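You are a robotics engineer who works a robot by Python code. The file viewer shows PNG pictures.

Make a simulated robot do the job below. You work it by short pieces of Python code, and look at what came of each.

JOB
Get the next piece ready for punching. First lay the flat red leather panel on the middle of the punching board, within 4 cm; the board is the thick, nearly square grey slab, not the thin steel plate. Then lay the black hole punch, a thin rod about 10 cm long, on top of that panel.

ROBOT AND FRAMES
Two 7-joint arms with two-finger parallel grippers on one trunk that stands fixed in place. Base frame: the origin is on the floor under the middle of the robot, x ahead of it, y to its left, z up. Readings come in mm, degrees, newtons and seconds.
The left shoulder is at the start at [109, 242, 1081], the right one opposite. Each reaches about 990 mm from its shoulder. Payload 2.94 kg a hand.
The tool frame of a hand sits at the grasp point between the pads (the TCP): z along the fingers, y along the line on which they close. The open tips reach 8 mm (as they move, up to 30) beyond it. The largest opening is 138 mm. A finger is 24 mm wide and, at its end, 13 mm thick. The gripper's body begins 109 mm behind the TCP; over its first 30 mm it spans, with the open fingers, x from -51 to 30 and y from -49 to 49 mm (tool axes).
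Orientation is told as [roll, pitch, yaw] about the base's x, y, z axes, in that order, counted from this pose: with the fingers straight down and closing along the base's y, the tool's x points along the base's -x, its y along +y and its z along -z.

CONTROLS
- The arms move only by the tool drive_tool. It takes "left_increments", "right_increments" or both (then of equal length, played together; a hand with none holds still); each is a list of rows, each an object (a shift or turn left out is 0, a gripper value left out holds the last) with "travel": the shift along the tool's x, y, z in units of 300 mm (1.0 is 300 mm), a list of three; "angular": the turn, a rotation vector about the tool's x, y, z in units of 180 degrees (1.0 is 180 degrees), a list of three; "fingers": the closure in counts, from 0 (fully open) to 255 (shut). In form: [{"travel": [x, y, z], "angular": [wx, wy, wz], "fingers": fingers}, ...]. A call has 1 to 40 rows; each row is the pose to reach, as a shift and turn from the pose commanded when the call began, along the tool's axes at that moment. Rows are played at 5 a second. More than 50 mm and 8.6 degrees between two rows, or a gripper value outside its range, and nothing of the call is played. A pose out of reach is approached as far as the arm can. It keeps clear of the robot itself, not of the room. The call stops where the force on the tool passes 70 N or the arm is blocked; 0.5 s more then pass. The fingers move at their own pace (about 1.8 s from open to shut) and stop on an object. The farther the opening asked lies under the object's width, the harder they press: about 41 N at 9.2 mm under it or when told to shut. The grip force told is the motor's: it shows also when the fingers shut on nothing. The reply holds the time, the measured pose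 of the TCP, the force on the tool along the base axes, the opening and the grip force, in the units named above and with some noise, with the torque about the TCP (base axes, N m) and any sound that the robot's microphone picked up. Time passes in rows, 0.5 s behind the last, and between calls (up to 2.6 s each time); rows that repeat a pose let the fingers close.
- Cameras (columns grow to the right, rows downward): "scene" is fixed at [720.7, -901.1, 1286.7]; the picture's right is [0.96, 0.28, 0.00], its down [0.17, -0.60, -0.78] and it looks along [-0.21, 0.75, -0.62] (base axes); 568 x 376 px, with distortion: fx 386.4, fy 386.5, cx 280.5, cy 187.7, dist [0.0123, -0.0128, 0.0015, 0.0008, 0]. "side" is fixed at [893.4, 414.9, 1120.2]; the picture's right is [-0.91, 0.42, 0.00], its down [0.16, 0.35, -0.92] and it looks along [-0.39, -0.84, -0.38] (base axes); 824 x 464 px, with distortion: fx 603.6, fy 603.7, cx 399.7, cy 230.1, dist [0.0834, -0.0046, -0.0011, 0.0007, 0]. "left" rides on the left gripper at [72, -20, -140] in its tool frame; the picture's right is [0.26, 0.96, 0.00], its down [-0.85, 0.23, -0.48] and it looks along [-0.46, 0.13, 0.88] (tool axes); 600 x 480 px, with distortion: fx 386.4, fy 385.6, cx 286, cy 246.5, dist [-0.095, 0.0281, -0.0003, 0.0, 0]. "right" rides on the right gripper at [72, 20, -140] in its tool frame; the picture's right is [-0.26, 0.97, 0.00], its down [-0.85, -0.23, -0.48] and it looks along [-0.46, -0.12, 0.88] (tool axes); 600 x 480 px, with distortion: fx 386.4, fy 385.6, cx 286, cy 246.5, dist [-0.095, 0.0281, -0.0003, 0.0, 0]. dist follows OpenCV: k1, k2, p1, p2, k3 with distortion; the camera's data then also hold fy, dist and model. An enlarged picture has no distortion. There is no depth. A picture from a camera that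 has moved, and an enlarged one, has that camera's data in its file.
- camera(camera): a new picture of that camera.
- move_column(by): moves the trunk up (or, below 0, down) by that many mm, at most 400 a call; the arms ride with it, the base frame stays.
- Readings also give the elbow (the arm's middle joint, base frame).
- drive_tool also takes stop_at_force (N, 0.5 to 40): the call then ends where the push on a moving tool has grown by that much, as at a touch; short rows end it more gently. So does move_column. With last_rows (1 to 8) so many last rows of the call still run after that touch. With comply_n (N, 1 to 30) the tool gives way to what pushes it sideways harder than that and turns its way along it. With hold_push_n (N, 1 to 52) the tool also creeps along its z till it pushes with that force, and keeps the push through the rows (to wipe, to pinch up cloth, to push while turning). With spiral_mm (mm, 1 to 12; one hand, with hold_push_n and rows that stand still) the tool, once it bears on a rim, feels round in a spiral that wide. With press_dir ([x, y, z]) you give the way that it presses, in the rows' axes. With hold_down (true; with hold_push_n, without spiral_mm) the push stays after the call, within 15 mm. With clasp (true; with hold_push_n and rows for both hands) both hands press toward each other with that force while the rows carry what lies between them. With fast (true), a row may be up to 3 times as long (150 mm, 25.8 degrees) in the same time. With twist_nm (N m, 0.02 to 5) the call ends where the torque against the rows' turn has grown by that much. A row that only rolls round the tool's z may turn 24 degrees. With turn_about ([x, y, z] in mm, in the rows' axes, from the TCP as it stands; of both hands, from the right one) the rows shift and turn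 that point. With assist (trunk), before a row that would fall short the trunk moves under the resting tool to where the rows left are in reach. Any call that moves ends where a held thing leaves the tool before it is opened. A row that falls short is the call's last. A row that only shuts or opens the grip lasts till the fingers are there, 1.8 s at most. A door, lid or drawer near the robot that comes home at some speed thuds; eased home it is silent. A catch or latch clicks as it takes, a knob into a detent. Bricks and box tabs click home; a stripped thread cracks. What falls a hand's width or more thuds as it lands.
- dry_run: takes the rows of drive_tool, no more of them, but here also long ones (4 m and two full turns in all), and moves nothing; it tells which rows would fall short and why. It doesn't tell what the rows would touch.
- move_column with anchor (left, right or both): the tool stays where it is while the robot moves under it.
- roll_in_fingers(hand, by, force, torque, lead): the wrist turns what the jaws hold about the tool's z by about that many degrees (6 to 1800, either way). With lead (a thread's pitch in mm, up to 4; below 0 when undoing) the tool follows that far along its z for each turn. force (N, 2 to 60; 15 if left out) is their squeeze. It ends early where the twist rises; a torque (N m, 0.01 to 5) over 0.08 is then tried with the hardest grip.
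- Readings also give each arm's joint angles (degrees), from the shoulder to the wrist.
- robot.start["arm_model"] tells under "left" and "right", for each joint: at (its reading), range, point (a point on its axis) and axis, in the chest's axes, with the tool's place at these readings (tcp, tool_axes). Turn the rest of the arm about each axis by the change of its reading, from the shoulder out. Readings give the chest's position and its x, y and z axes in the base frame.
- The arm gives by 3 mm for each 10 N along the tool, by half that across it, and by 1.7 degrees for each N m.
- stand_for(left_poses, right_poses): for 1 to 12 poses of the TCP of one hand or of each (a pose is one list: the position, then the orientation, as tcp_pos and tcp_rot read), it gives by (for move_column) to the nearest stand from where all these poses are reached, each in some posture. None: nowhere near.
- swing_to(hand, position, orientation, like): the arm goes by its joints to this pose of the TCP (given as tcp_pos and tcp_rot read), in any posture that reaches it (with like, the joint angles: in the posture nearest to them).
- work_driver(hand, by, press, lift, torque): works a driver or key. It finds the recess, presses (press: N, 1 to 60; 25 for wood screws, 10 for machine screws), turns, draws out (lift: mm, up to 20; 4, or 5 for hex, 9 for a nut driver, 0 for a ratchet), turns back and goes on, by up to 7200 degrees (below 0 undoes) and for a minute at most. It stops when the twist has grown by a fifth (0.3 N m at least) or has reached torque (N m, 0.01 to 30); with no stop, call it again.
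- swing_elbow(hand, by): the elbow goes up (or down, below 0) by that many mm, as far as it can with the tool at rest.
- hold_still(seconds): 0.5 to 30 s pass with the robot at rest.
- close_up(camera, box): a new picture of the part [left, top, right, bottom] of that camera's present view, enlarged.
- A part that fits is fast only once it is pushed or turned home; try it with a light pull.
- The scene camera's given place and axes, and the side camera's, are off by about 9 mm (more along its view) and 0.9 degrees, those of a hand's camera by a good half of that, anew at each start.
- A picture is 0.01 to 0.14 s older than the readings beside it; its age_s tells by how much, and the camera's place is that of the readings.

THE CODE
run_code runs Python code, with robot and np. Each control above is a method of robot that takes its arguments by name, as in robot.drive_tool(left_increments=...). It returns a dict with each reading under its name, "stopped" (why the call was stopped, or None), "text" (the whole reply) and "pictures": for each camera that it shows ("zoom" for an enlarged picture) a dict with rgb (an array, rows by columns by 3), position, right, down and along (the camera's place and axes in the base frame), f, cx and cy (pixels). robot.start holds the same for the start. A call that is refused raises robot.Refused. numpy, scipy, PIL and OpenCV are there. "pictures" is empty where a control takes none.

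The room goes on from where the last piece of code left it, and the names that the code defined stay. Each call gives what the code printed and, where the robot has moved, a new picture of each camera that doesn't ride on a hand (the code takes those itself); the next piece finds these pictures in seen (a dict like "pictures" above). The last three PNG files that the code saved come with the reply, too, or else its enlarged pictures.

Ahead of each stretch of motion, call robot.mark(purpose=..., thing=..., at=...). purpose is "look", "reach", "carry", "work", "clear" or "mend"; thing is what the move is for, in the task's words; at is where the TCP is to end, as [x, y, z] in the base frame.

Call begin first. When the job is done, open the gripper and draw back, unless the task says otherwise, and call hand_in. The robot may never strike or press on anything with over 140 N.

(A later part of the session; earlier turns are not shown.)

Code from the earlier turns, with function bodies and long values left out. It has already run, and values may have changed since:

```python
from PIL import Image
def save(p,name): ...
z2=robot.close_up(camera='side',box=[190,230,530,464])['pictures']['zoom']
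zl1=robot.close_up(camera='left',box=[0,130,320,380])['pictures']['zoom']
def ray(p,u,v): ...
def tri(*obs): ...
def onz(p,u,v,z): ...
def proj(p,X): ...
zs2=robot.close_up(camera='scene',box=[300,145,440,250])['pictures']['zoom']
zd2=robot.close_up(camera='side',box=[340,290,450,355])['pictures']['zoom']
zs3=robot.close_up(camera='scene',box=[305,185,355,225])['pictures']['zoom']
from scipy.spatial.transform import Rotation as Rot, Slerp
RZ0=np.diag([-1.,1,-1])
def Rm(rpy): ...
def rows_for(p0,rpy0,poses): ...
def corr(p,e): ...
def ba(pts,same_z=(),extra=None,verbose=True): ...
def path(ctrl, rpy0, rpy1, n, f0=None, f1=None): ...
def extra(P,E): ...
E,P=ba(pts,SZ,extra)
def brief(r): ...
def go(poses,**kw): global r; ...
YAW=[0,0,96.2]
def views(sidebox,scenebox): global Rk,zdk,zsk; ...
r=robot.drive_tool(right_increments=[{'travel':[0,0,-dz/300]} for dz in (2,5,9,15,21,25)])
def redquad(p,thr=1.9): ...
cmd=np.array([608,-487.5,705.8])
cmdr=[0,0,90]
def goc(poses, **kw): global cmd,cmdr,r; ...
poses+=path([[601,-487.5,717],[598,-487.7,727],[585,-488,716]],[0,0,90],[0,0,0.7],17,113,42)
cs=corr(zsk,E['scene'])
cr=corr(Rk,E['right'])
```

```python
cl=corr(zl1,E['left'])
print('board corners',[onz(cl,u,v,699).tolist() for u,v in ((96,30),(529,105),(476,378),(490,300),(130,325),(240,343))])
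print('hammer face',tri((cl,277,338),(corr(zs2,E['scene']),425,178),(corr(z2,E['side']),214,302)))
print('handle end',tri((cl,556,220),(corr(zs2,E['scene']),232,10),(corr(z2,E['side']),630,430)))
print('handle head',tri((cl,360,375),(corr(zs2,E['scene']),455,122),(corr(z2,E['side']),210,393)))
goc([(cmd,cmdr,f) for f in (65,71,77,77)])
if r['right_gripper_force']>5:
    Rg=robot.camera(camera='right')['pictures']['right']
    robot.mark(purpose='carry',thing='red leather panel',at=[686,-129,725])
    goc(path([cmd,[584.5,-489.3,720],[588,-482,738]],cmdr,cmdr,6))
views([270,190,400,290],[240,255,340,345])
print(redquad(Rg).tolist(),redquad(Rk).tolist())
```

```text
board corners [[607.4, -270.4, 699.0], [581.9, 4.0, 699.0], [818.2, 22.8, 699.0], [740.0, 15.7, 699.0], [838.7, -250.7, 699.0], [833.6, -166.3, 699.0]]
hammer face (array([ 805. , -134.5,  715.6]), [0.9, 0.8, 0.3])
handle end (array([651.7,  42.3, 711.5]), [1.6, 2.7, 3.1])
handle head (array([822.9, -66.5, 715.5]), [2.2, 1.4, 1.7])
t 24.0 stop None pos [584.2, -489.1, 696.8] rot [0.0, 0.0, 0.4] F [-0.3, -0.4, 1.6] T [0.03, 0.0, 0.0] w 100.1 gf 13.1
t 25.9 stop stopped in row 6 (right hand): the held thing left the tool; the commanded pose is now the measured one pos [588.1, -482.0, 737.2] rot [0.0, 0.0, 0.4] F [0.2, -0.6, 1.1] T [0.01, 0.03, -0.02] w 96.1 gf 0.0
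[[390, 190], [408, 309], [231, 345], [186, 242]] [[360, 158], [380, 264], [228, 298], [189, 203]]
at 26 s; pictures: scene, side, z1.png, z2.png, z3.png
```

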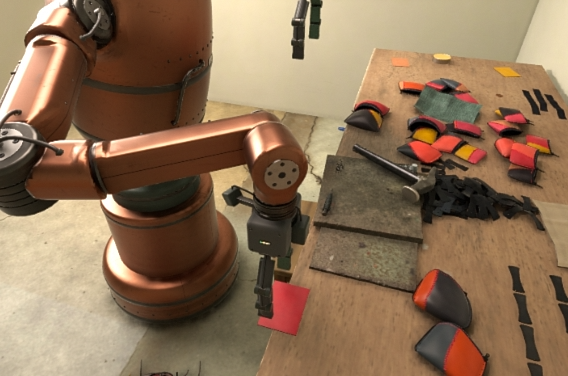

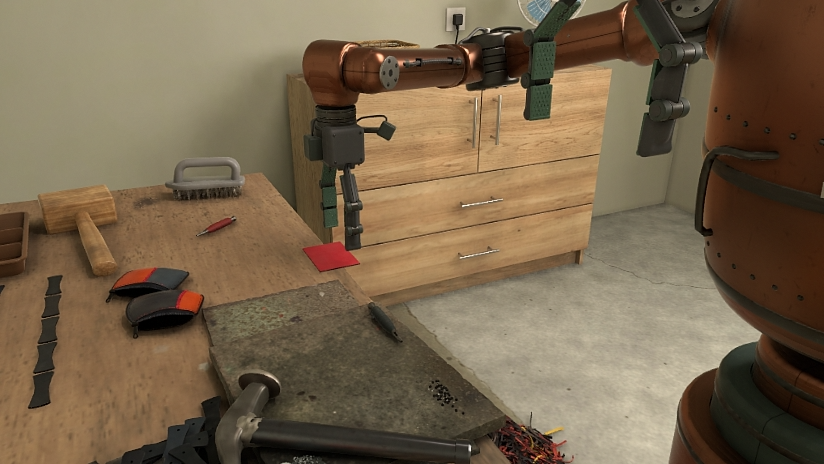

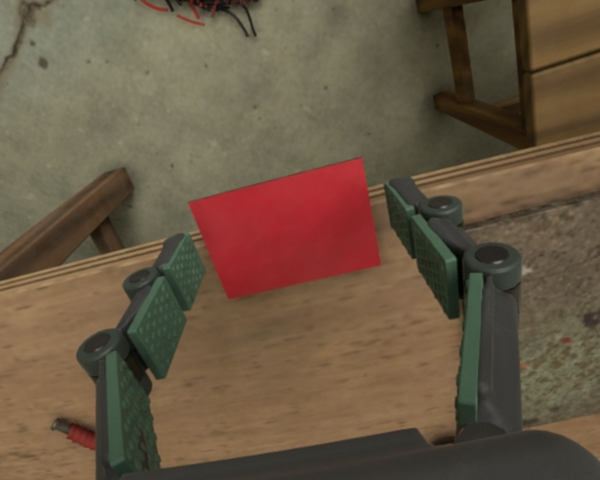

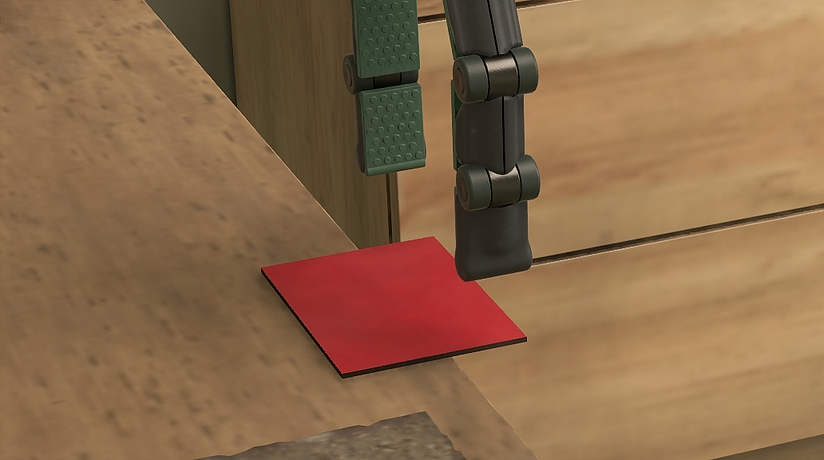

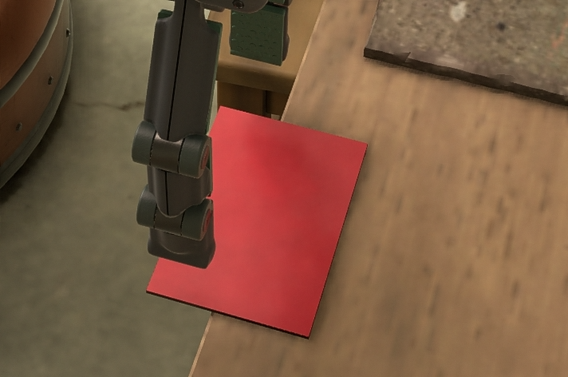

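```python
print(r['text'])
Image.fromarray(Rg['rgb'][140:400,100:520]).resize((1260,780),Image.LANCZOS).save('z1.png')
zr5=robot.close_up(camera='right',box=[160,130,420,338])['pictures']['zoom'];zr5['cam']='right';save(zr5,'z2.png')
cr=corr(zr5,E['right'])
for u,v in redquad(zr5): print(u,v,onz(cr,u,v,678),onz(cr,u,v,680))
cs=corr(zsk,E['scene'])
for u,v in redquad(zsk): print(u,v,onz(cs,u,v,678))
cd=corr(zdk,E['side'])
for u,v in redquad(zdk,2.5): print(u,v,onz(cd,u,v,678))
a=robot.close_up(camera='side',box=[230,20,560,290])['pictures']['zoom'];save(a,'z3.png')
```

```text
time: 25.9
left_tcp_pos: [510.6, -5.5, 996.7]
left_tcp_rot: [0.1, 0.1, 0.0]
left_contact_force: [-0.5, 0.2, 0.6]
left_wrist_torque: [-0.02, 0.0, -0.02]
left_grip_width: 137.9
left_gripper_force: 0.1
left_joint angles: [95.9, 35.7, -44.6, 114.1, 103.1, -114.9, 101.3]
left_elbow: [474.0, 315.7, 1103.1]
right_tcp_pos: [588.1, -482.0, 737.2]
right_tcp_rot: [0.0, 0.0, 0.4]
right_contact_force: [0.2, -0.6, 1.1]
right_wrist_torque: [0.01, 0.03, -0.02]
right_grip_width: 96.1
right_gripper_force: 0.0
right_joint angles: [37.4, 72.3, -24.5, 104.2, 76.3, -95.1, 31.6]
right_elbow: [243.8, -584.1, 969.6]
right joints allow a turn about the tool's z of: [150.0, -200.0]
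trunk travel left (down, up): [-237.0, 498.0]
chest position: [63.4, 0.1, 1065.9]
chest axes: [[0.9839, 0.0, -0.1786], [0.0, 1.0, 0.0003], [0.1786, -0.0003, 0.9839]]
stopped in row 6 (right hand): the held thing left the tool; the commanded pose is now the measured one
462 66 [ 571.9 -438.7  678. ] [ 571.3 -439.   680. ]
506 309 [ 642.2 -438.5  678. ] [ 640.9 -438.8  680. ]
159 387 [ 642.1 -539.6  678. ] [ 640.8 -538.9  680. ]
69 169 [ 572.  -539.2  678. ] [ 571.3 -538.5  680. ]
221 105 [ 571.3 -436.6  678. ]
367 145 [ 641.3 -438.4  678. ]
308 337 [ 640.9 -538.   678. ]
147 291 [ 571.2 -537.7  678. ]
523 336 [ 572.2 -438.2  678. ]
343 373 [ 641.  -437.4  678. ]
262 268 [ 640.8 -537.2  678. ]
433 237 [ 571.3 -537.   678. ]
at 26 s; pictures: z1.png, z2.png, z3.png
```

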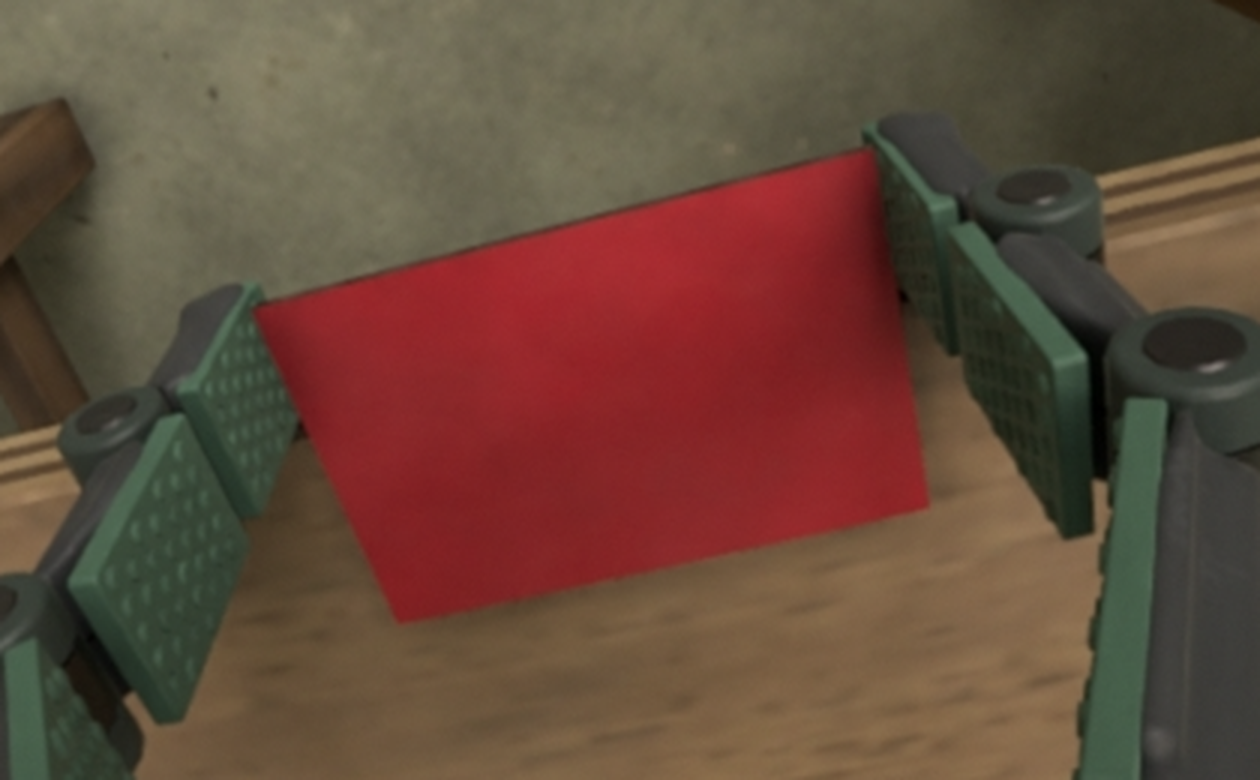

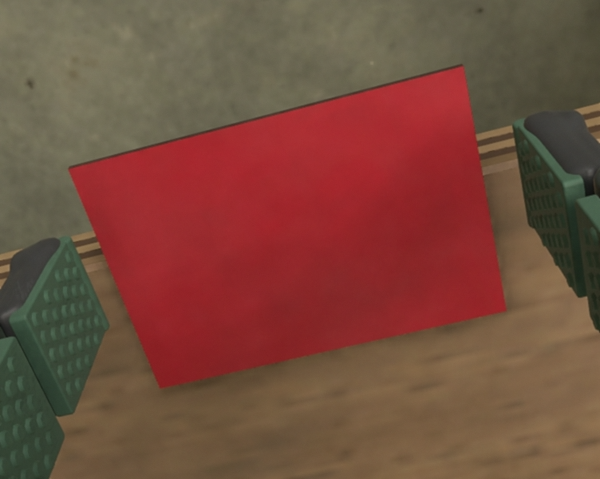

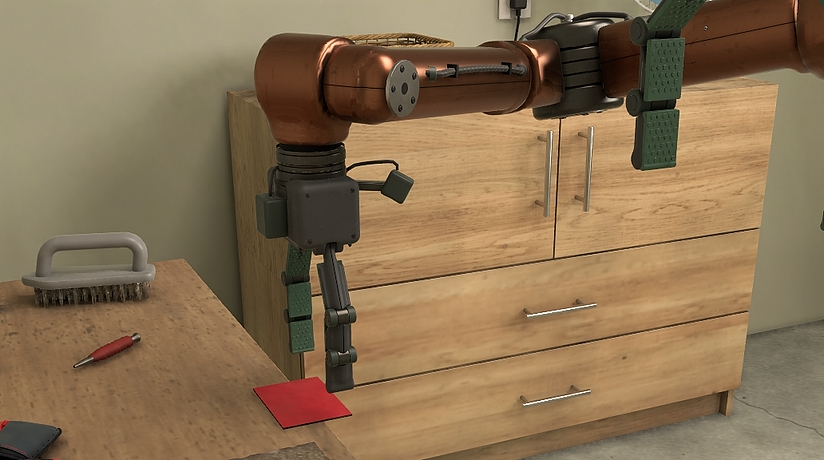

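```python
def rpy_of(R): return Rot.from_matrix(R@RZ0.T).as_euler('xyz',degrees=True)
def spath(ctrl,rpy0,rpy1,n,f0=None,f1=None,rend=1.0,fend=1.0):
    base=path(ctrl,rpy0,rpy0,n)
    sl=Slerp([0,1],Rot.from_matrix([Rm(rpy0),Rm(rpy1)]))
    ez=lambda t:0.5-0.5*np.cos(np.pi*min(1,t))
    return [(p,rpy_of(sl(ez((k+1)/n/rend)).as_matrix()),None if f1 is None else f0+(f1-f0)*ez((k+1)/n/fend)) for k,(p,_,_) in enumerate(base)]
def hand_pts(f):
    w=138*(1-f/255);ext=30-(70-np.sqrt(70**2-max(0,w/2-18)**2));o=[]
    for sy in (-1,1):
        for sx in (-1,1):
            o+=[(12*sx,sy*w/2,ext),(12*sx,sy*(w/2+13),ext),(16*sx,sy*(w/2+24),ext-45),(16*sx,sy*(w/2+35),ext-90),(40*sx-10,sy*49,-109)]
    o+=[(90,20,-125)]
    return np.array(o)
def clear(poses,box):
    lo,hi=np.array(box[0]),np.array(box[1]);out=[]
    for p,rp,f in poses:
        X=hand_pts(f)@Rm(rp).T+np.array(p)
        out.append(round(float(np.min(np.linalg.norm(np.maximum(0,np.maximum(lo-X,X-hi)),axis=1)))))
    return out
print(cmd,cmdr)
for G,PL,PU in (([-90,0,90],[-50,0,95],[0,0,90]),([90,0,-90],[50,0,-85],[0,0,-90])):
    A=spath([cmd,[520,-486,750],[505,-488,682],[528,-488,680]],cmdr,G,24,77,200,fend=0.7)
    print(clear(A,([571,-540,640],[1200,-436,681])))
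    print(robot.dry_run(right_increments=rows_for(cmd,cmdr,A+[([564,-488,680],G,255),([564,-488,730],G,255),([620,-300,790],PL,255),([680,-128,752],PL,255),([650,-128,740],PL,255),([628,-208,770],PU,255),([628,-208,730],PU,255),([712,-128,735],PU,255)]))['text'])
```

```text
[ 588.1 -482.   737.2] [0.0, 0.0, 0.4]
[33, 32, 30, 28, 25, 24, 21, 19, 17, 18, 19, 21, 23, 23, 24, 24, 25, 24, 22, 20, 17, 15, 13, 13]
every row is in reach
[33, 31, 29, 27, 25, 24, 21, 19, 17, 18, 19, 21, 23, 23, 24, 24, 24, 24, 22, 20, 17, 15, 13, 13]
right hand would fall short: row 30 (row 30: the arm would meet the other arm; short by 59.0 mm and 37.0 degrees; another posture of the arm reaches the last pose; with assist the robot looks for a place from which the rows are in reach)
at 26 s; pictures: scene, side
```

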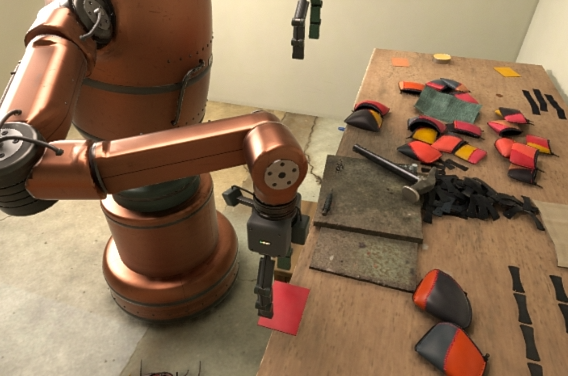

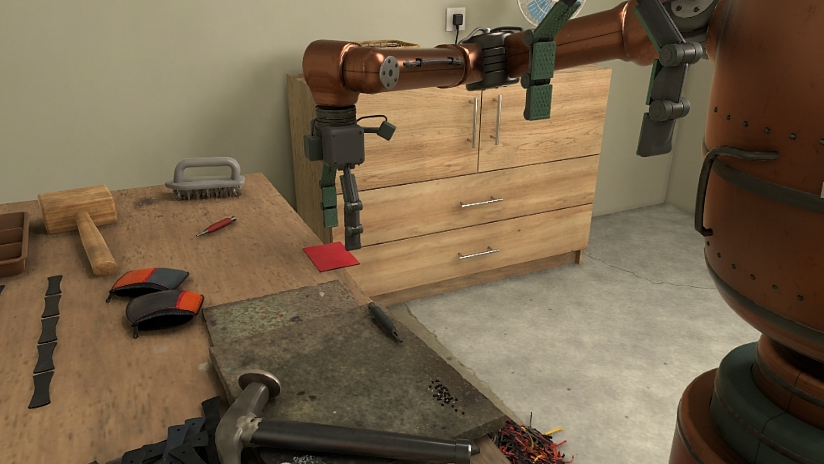

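```python
G=[-90,0,90]
A=spath([cmd,[515,-486,765],[480,-488,685],[522,-488,680]],cmdr,G,24,77,200,fend=0.7)
print(clear(A,([571,-540,640],[1200,-436,681])))
robot.mark(purpose='mend',thing='red leather panel',at=[564,-488,680])
goc(A);print(r['text'])
views([290,220,430,300],[215,275,325,345])
```

```text
[33, 32, 31, 30, 29, 27, 26, 25, 26, 28, 31, 34, 36, 38, 39, 39, 39, 36, 32, 28, 24, 21, 20, 19]
t 31.2 stop None pos [520.8, -488.0, 680.4] rot [-90.0, 0.0, 90.0] F [-0.6, 0.6, 0.3] T [-0.02, 0.01, 0.04] w 31.4 gf 0.1
time: 31.2
left_tcp_pos: [510.6, -5.5, 996.7]
left_tcp_rot: [0.1, 0.1, 0.0]
left_contact_force: [0.1, 0.1, 0.6]
left_wrist_torque: [0.0, 0.01, -0.03]
left_grip_width: 137.9
left_gripper_force: 0.1
left_joint angles: [96.0, 35.7, -44.5, 114.1, 103.2, -114.9, 101.4]
left_elbow: [475.4, 318.3, 1102.8]
right_tcp_pos: [520.8, -488.0, 680.4]
right_tcp_rot: [-90.0, 0.0, 90.0]
right_contact_force: [-0.6, 0.6, 0.3]
right_wrist_torque: [-0.02, 0.01, 0.04]
right_grip_width: 31.4
right_gripper_force: 0.1
right_joint angles: [-10.1, 69.9, -31.0, 94.9, -98.3, -48.8, 73.4]
right_elbow: [37.8, -594.4, 921.4]
right joints allow a turn about the tool's z of: [100.0, -280.0]
trunk travel left (down, up): [-237.0, 498.0]
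chest position: [64.4, 0.0, 1064.8]
chest axes: [[0.9838, 0.0001, -0.1792], [0.0, 1.0, 0.0003], [0.1792, -0.0003, 0.9838]]
at 31 s; pictures: scene, side, z1.png, z2.png, z3.png
```

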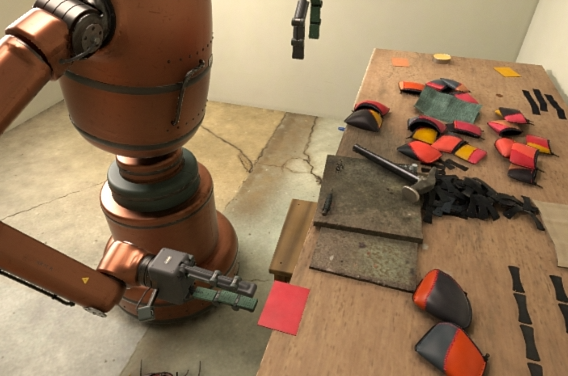

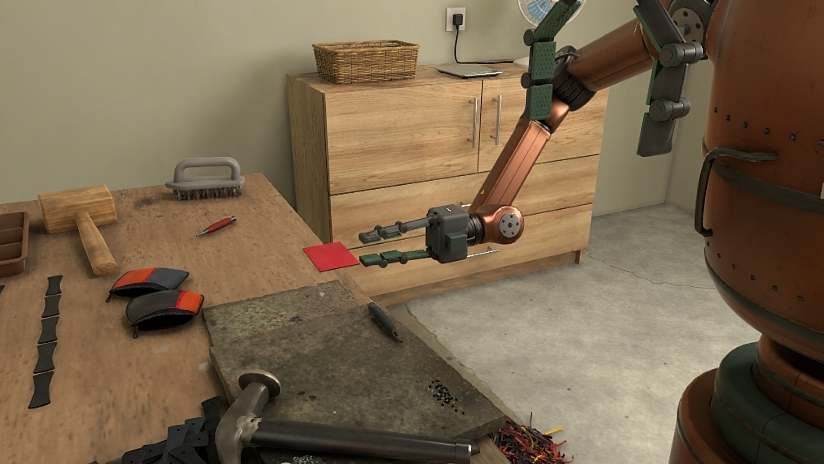

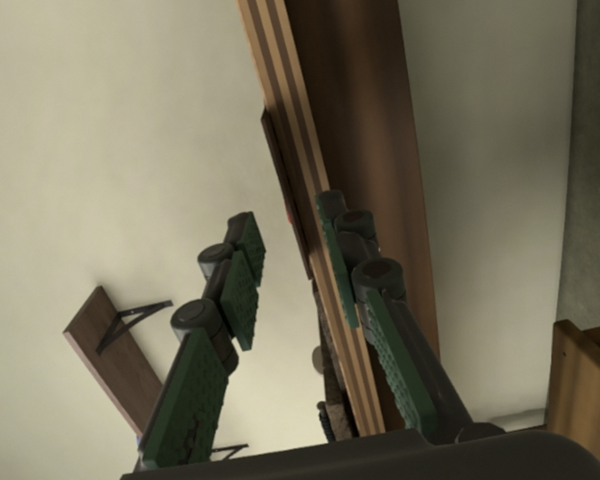

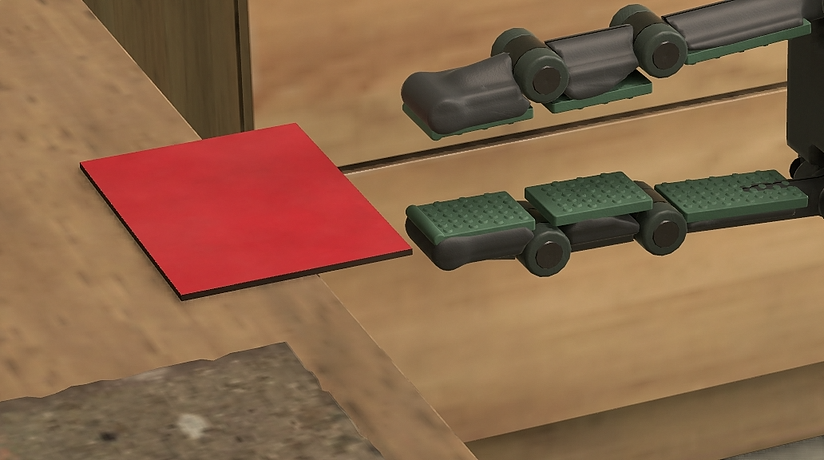

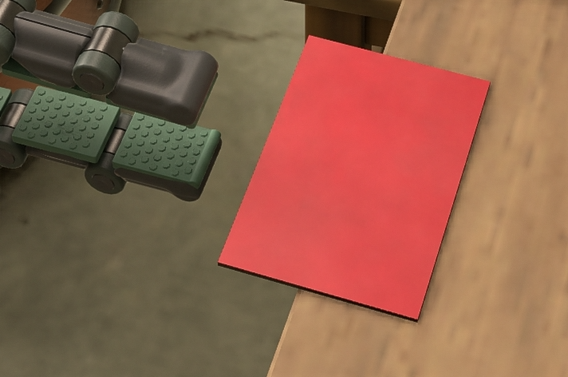

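```python
R6=Rk;zd6=zdk;zs6=zsk
tp6=np.array(r['right_tcp_pos']);tR6=Rm(r['right_tcp_rot'])
zr6=robot.close_up(camera='right',box=[165,95,415,295])['pictures']['zoom'];zr6['cam']='right'
Image.fromarray(np.clip(zr6['rgb']*1.6,0,255).astype(np.uint8)).resize((1200,960),Image.LANCZOS).save('z1.png')
print(redquad(zs6).tolist(),redquad(zd6,2.5).tolist())
cs=corr(zs6,E['scene']);cd=corr(zd6,E['side']);cr=corr(R6,E['right'])
print('A',tri((cs,309,35),(cd,412,250)),tri((cs,309,35),(cd,412,250),(cr,307,278)))
print('B',tri((cs,218,262),(cd,296,123)),tri((cs,218,262),(cd,296,123),(cr,261,118)))
print('low -y',tri((cs,199,185),(cd,407,206)),tri((cs,199,185),(cd,407,206),(cr,316,194)))
print('low +y',tri((cs,220,130),(cd,435,236)))
print('up -y',tri((cs,194,127),(cr,252,211)))
print('up +y',tri((cd,433,140),(cr,266,252)))
```

```text
[[309, 35], [489, 82], [417, 320], [219, 263]] [[409, 249], [183, 295], [81, 163], [295, 124]]
A (array([ 571.2, -436.9,  677.7]), [0.2, 0.2]) (array([ 571.9, -439.1,  680. ]), [0.5, 3.2, 3.2])
B (array([ 570.8, -537.5,  678. ]), [0.0, 0.0]) (array([ 571. , -538.4,  679.7]), [0.2, 1.9, 1.9])
low -y (array([ 549. , -499.7,  660.6]), [0.3, 0.3]) (array([ 549.4, -500.5,  662.3]), [0.5, 2.0, 2.0])
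low +y (array([ 548.9, -475.6,  660.9]), [0.2, 0.2])
up -y (array([ 549.4, -501.1,  696.4]), [0.1, 0.1])
up +y (array([ 548.9, -476.7,  694.5]), [2.0, 2.0])
at 31 s; pictures: z1.png
```

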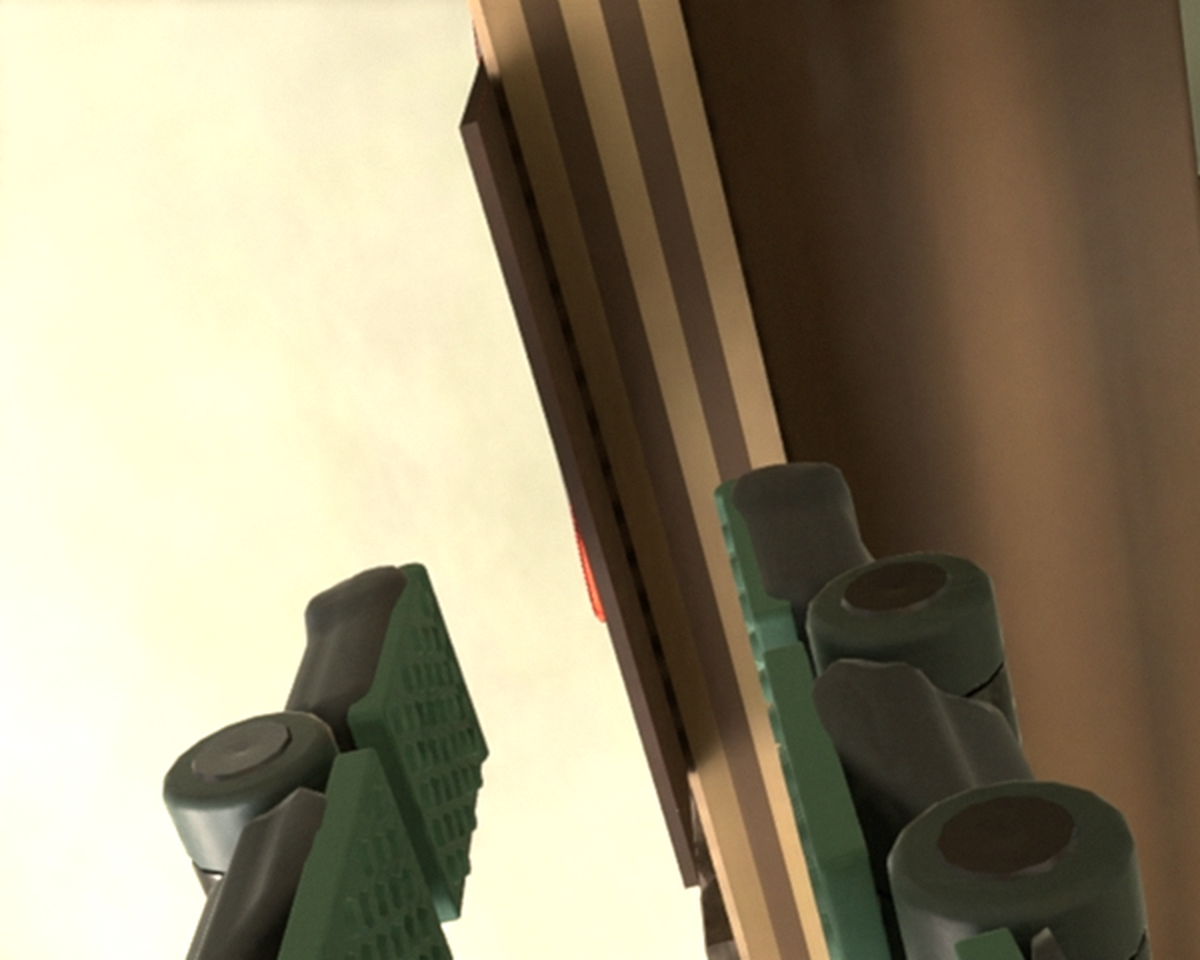

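```python
robot.mark(purpose='reach',thing='red leather panel',at=[566,-488,681])
poses=path([cmd,[566,-488,681.3]],G,G,6,200,222)+[([566,-488,681.3],G,f) for f in (236,248,255)]
goc(poses)
views([290,220,430,300],[215,275,325,345])
```

```text
t 34.3 stop None pos [565.6, -487.7, 681.0] rot [-90.0, -0.1, 90.0] F [0.5, 0.2, -0.5] T [0.0, 0.02, 0.0] w 2.1 gf 36.9
at 34 s; pictures: scene, side, z1.png, z2.png, z3.png
```

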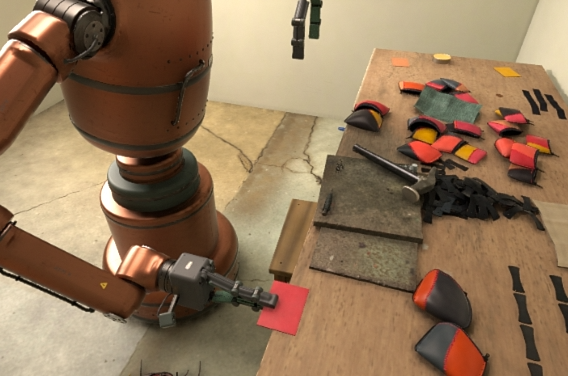

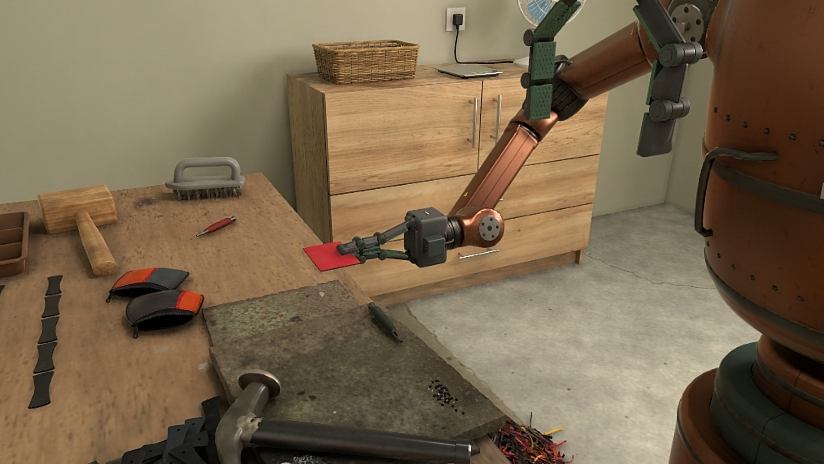

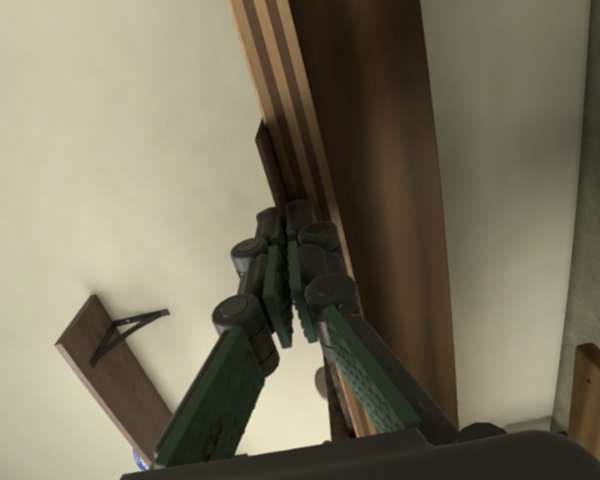

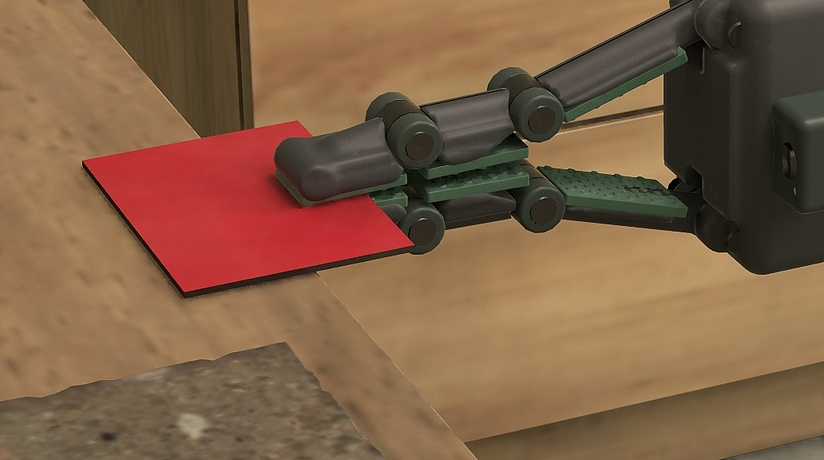

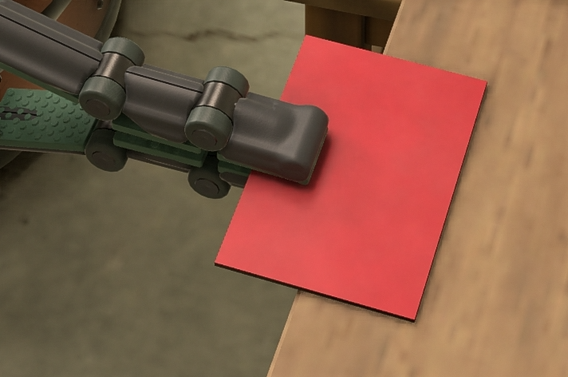

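```python
PL=[-50,0,95]
u=np.array([np.cos(np.radians(5)),np.sin(np.radians(5)),0])
Fe=np.array([712,-125,703.3])+36*u
Tp=Fe-74.5*Rm(PL)[:,2];print(Tp)
B=path([cmd,[564,-488,800],[675,-170,840],Tp+[0,0,7]],G,PL,20,255,255)
pan=np.array([(sx*50,0,z) for sx in (-1,0,1) for z in (4.5,74.5)])
for p,rp,f in B[::2]:
    X=pan@Rm(rp).T+np.array(p);print(np.round(p),X.min(0).round(),X.max(0).round())
print(clear(B,([580,-280,600],[845,25,703])),clear(B,([615,-262,600],[642,-150,724])),clear(B,([599,-900,600],[1200,900,680])))
d=robot.dry_run(right_increments=rows_for(cmd,cmdr,B))['text'];print(d)
if 'every row' in d:
    robot.mark(purpose='carry',thing='red leather panel',at=Tp.round(1).tolist())
    goc(B)
    views([220,250,480,420],[300,140,440,250])
```

```text
[ 691.00986788 -126.83639861  751.18767692]
[ 566. -488.  684.] [ 570. -538.  684.] [ 641. -438.  684.]
[ 567. -484.  705.] [ 571. -534.  702.] [ 642. -433.  705.]
[ 575. -461.  737.] [ 578. -511.  730.] [ 649. -410.  737.]
[ 590. -416.  767.] [ 593. -466.  753.] [ 664. -364.  766.]
[ 610. -357.  788.] [ 613. -406.  766.] [ 683. -304.  787.]
[ 633. -292.  799.] [ 634. -342.  770.] [ 704. -239.  797.]
[ 655. -230.  801.] [ 655. -279.  764.] [ 723. -176.  798.]
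[ 673. -177.  792.] [ 673. -227.  750.] [ 738. -123.  789.]
[ 685. -142.  776.] [ 685. -192.  730.] [748. -88. 773.]
[ 691. -128.  761.] [ 690. -178.  713.] [752. -73. 758.]
[194, 193, 190, 181, 167, 149, 128, 108, 90, 76, 72, 73, 72, 68, 61, 53, 44, 35, 28, 26] [215, 214, 210, 201, 187, 167, 143, 118, 92, 69, 56, 57, 60, 61, 57, 51, 46, 40, 36, 35] [3, 3, 11, 26, 41, 56, 68, 79, 87, 92, 95, 96, 95, 91, 84, 76, 67, 58, 51, 49]
every row is in reach
t 38.7 stop None pos [691.7, -126.2, 759.5] rot [-50.4, 0.0, 94.8] F [-0.3, 0.8, -0.5] T [-0.01, -0.03, 0.01] w 2.1 gf 36.3
at 39 s; pictures: scene, side, z1.png, z2.png, z3.png
```

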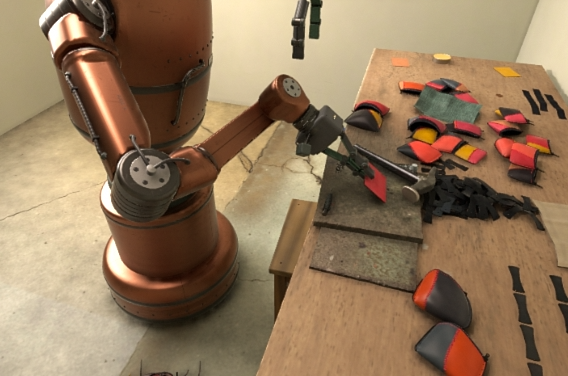

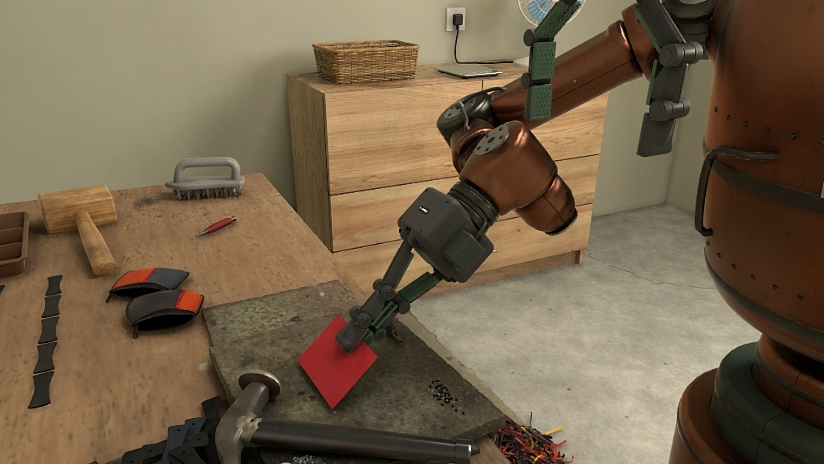

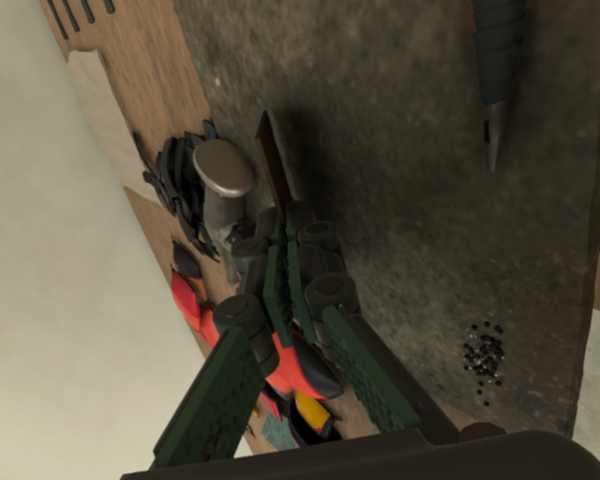

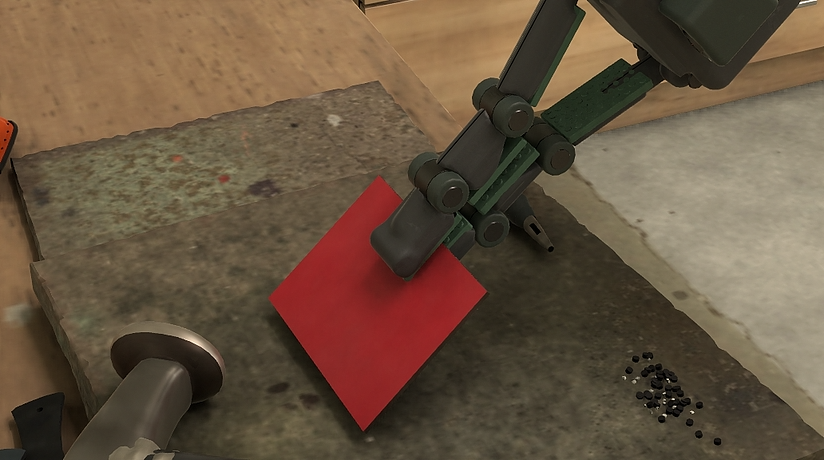

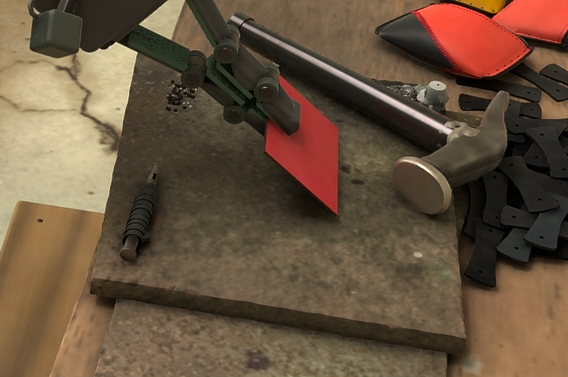

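```python
R7,zd7,zs7=Rk,zdk,zsk
cs=corr(zs7,E['scene']);cd=corr(zd7,E['side'])
print(redquad(zs7).tolist(),redquad(zd7,2.5).tolist())
c1=tri((cs,338,213),(cd,269,299));c2=tri((cs,339,127),(cd,364,430));c3=tri((cs,265,150),(cd,380,175))
print(c1,c2,c3)
gap=min(c1[0][2],c2[0][2])-1.5-699;print('gap',gap)
if 4<gap<14:
    robot.mark(purpose='carry',thing='red leather panel',at=Tp.round(1).tolist())
    goc(path([cmd,cmd-[0,0,gap-0.7]],PL,PL,4,255,255),stop_at_force=3)
    views([220,250,480,420],[300,140,440,250])
    print(redquad(zdk,2.5).tolist())
```

```text
[[280, 76], [337, 128], [336, 214], [265, 151]] [[380, 177], [485, 292], [361, 429], [269, 297]]
(array([ 754.4, -169.7,  707.5]), [0.5, 0.5]) (array([746.2, -70.5, 708. ]), [0.6, 0.6]) (array([ 700. , -174.7,  752.3]), [0.2, 0.2])
gap 7.0
t 39.7 stop None pos [690.2, -126.1, 752.8] rot [-50.4, 0.0, 94.7] F [0.3, -0.3, -0.4] T [0.01, -0.04, 0.02] w 2.1 gf 37.2
[[379, 188], [484, 305], [362, 441], [270, 307]]
at 40 s; pictures: scene, side, z1.png, z2.png, z3.png
```

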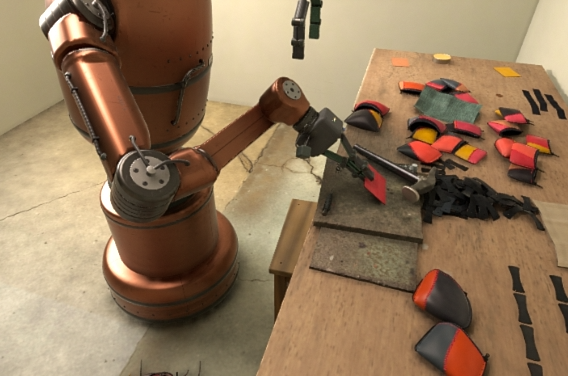

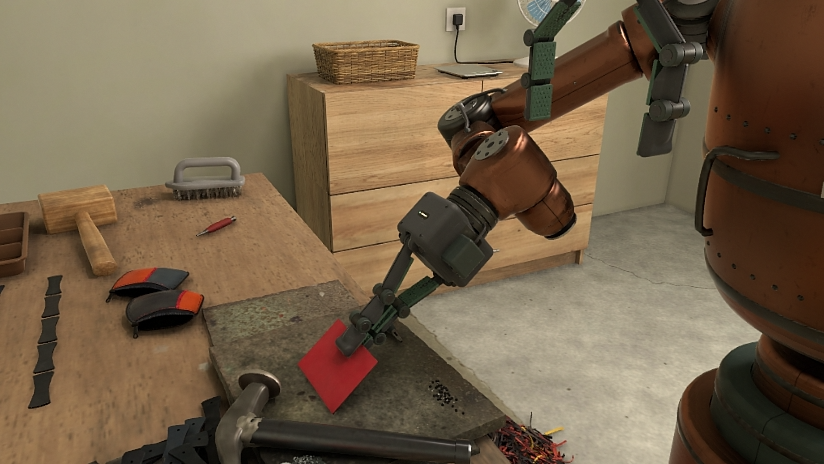

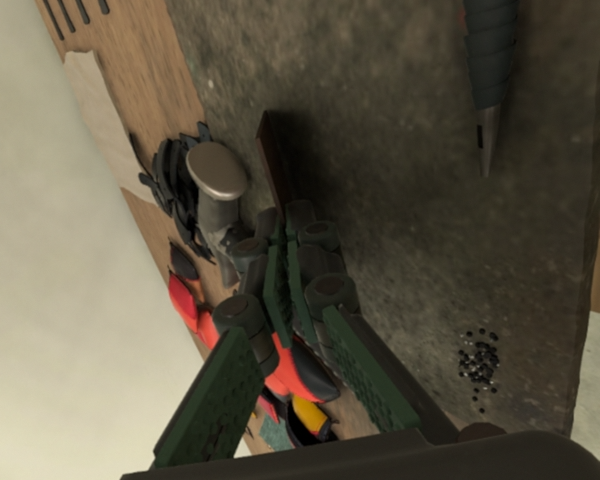

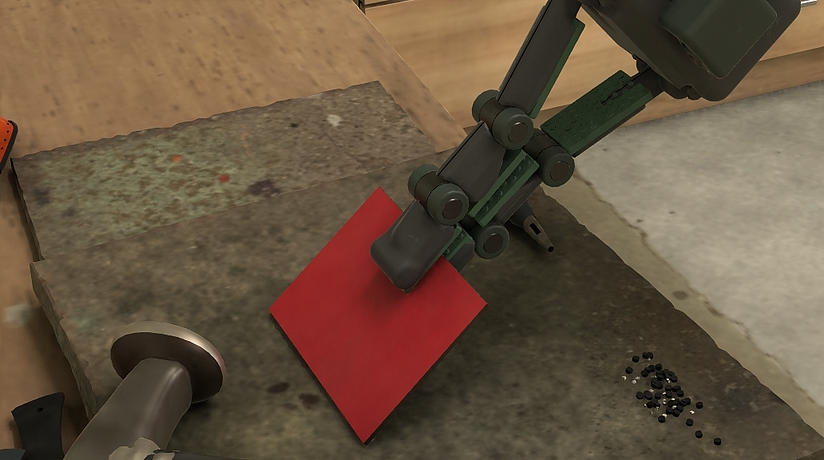

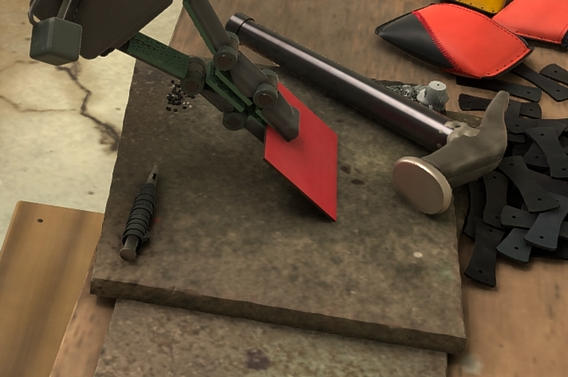

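```python
Rp=Rm(PL);zdir=Rp[:,2];ydir=Rp[:,1]
Fe2=cmd+74.5*zdir;Fe2[2]=702.6;print(Fe2,ydir)
def tcpQ(s,h,f):
    w=138*(1-f/255)
    return Fe2-s*u+np.array([0,0,h])-29.5*zdir-w/2*ydir
poses=[(cmd.copy(),PL,231)]
for s,h,f in ((41,24.5,229),(47,22,227),(55,18,225),(63,14,223),(70,12,222),(76,11.5,222),(79,11.5,222)):
    poses.append((tcpQ(s,h,f),PL,f))
for p in poses: print(np.round(p[0],1))
print(clear(poses,([615,-262,600],[642,-153,724])))
robot.mark(purpose='clear',thing='red leather panel',at=poses[-1][0].round(1).tolist())
goc(poses)
views([220,250,480,420],[300,140,440,250])
```

```text
[ 747.86300913 -121.86239326  702.6       ] [-0.64034161 -0.05602263 -0.76604444]
[ 691.  -126.8  751.9]
[ 689.  -127.   751.5]
[ 683.4 -127.5  749.4]
[ 675.8 -128.2  745.8]
[ 668.1 -128.8  742.2]
[ 661.3 -129.4  740.4]
[ 655.4 -130.   739.9]
[ 652.4 -130.2  739.9]
[25, 23, 17, 10, 6, 5, 4, 4]
t 41.9 stop None pos [652.7, -129.9, 742.2] rot [-50.3, -0.1, 94.6] F [0.2, -0.7, -0.1] T [-0.01, 0.02, 0.01] w 17.2 gf 0.1
at 42 s; pictures: scene, side, z1.png, z2.png, z3.png
```

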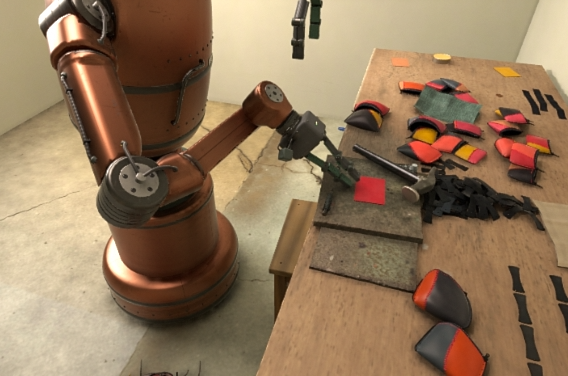

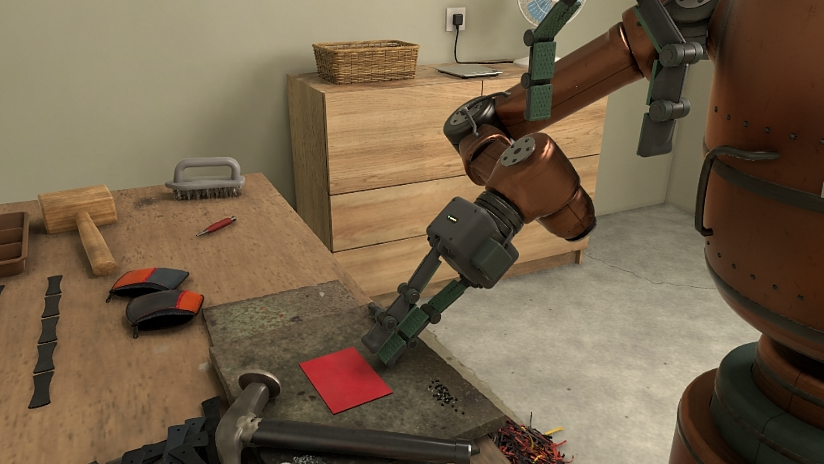

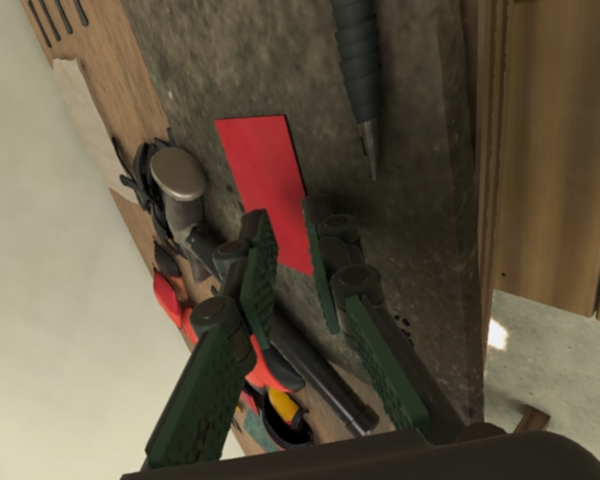

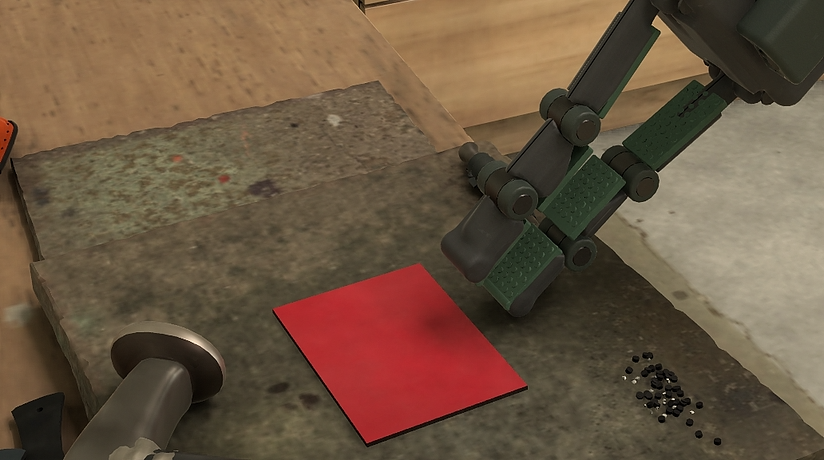

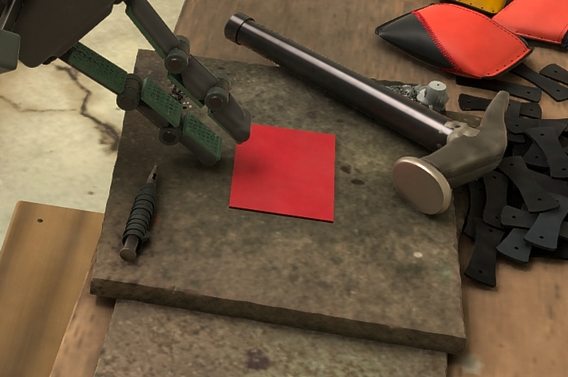

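```python
print(r['text'])
R8,zd8,zs8=Rk,zdk,zsk
cs=corr(zs8,E['scene']);cd=corr(zd8,E['side']);cr=corr(R8,E['right'])
q=[onz(cd,a,b,701) for a,b in redquad(zd8,2.5)];print(q,np.mean(q,0))
print(tri((cs,333,220),(cd,273,309)),tri((cs,230,206),(cd,420,263)),tri((cs,335,134),(cd,367,443)))
print('head',tri((corr(zs3,E['scene']),230,274),(corr(zd2,E['side']),243,108),(corr(zl1,E['left']),119,71)))
print('head',tri((corr(zs3,E['scene']),230,274),(corr(zd2,E['side']),243,108)))
print('tip',tri((corr(zs3,E['scene']),309,34),(corr(zd2,E['side']),458,364)),tri((cs,156,165),(cr,375,179)))
PU=[0,0,91]
C=path([cmd,[648,-132,790],[630,-200,800],[629,-213,772]],PL,PU,14,222,170)
print(clear(C,([615,-262,600],[642,-153,724])))
print(robot.dry_run(right_increments=rows_for(cmd,cmdr,C+[([629,-213,734],PU,170),([629,-213,770],PU,170),([712,-130,770],[0,0,95],170),([712,-130,736],[0,0,95],170),([690,-200,850],[0,0,95],170)]))['text'])
```

```text
time: 41.9
left_tcp_pos: [510.6, -5.3, 996.7]
left_tcp_rot: [0.1, 0.1, 0.0]
left_contact_force: [-0.2, -0.2, -0.4]
left_wrist_torque: [0.01, 0.03, -0.02]
left_grip_width: 137.9
left_gripper_force: 0.0
left_joint angles: [95.8, 35.7, -44.6, 114.1, 103.1, -114.9, 101.3]
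left_elbow: [475.1, 317.9, 1103.7]
right_tcp_pos: [652.7, -129.9, 742.2]
right_tcp_rot: [-50.3, -0.1, 94.6]
right_contact_force: [0.2, -0.7, -0.1]
right_wrist_torque: [-0.01, 0.02, 0.01]
right_grip_width: 17.2
right_gripper_force: 0.1
right_joint angles: [47.4, 48.4, -63.2, 124.5, 4.2, -79.2, -10.9]
right_elbow: [325.2, -475.6, 868.3]
right joints allow a turn about the tool's z of: [170.0, -230.0]
trunk travel left (down, up): [-237.0, 498.0]
chest position: [64.5, -0.5, 1065.9]
chest axes: [[0.984, 0.0, -0.1783], [0.0, 1.0, 0.0002], [0.1783, -0.0001, 0.984]]
[array([ 682.9, -176.5,  701. ]), array([675.6, -76.9, 701. ]), array([744.4, -71.2, 701. ]), array([ 752.4, -170.4,  701. ])] [ 713.825 -123.75   701.   ]
(array([ 752.5, -170.6,  701.3]), [0.2, 0.2]) (array([ 683. , -176.5,  701.3]), [0.6, 0.6]) (array([744.8, -70.8, 701.3]), [0.2, 0.2])
head (array([ 627.4, -252.3,  706.9]), [0.3, 0.3, 0.3])
head (array([ 627.5, -251.9,  706.8]), [0.1, 0.1])
tip (array([ 627.6, -154.8,  706.4]), [0.1, 0.1]) (array([ 627.6, -156.2,  709. ]), [0.5, 0.5])
[4, 8, 15, 11, 7, 14, 20, 24, 27, 28, 26, 23, 21, 20]
every row is in reach
at 42 s; pictures: scene, side
```

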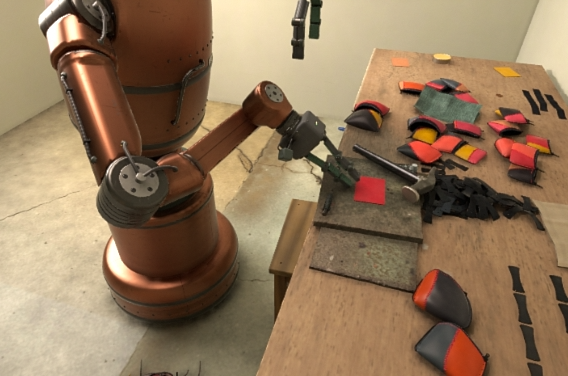

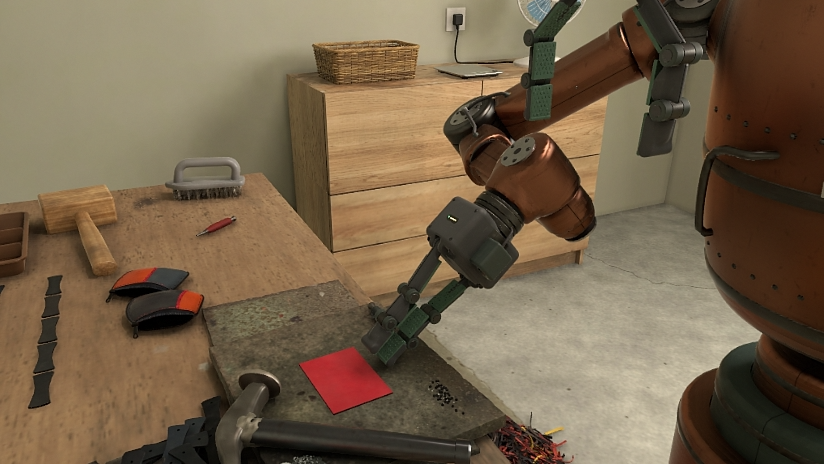

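```python
PU=[0,0,90]
C=path([cmd,[651,-128,805],[628,-205,812],[627.5,-209,768]],PL,PU,13,222,178)
print(clear(C,([615,-262,600],[640,-153,721])))
robot.mark(purpose='reach',thing='black hole punch',at=[627.5,-209,734])
goc(C);print(r['right_joint angles'],r['right_elbow'])
views([310,250,470,360],[295,160,375,230])
```

```text
[7, 13, 19, 15, 19, 29, 35, 37, 36, 30, 24, 20, 19]
t 45.2 stop None pos [628.5, -209.4, 768.7] rot [0.1, -0.1, 89.6] F [-0.4, 0.6, 1.1] T [0.01, 0.0, -0.01] w 41.2 gf 0.0
[65.7, 53.6, -49.0, 109.2, 76.8, -100.0, -26.1] [389.6, -472.8, 972.1]
at 45 s; pictures: scene, side, z1.png, z2.png, z3.png
```

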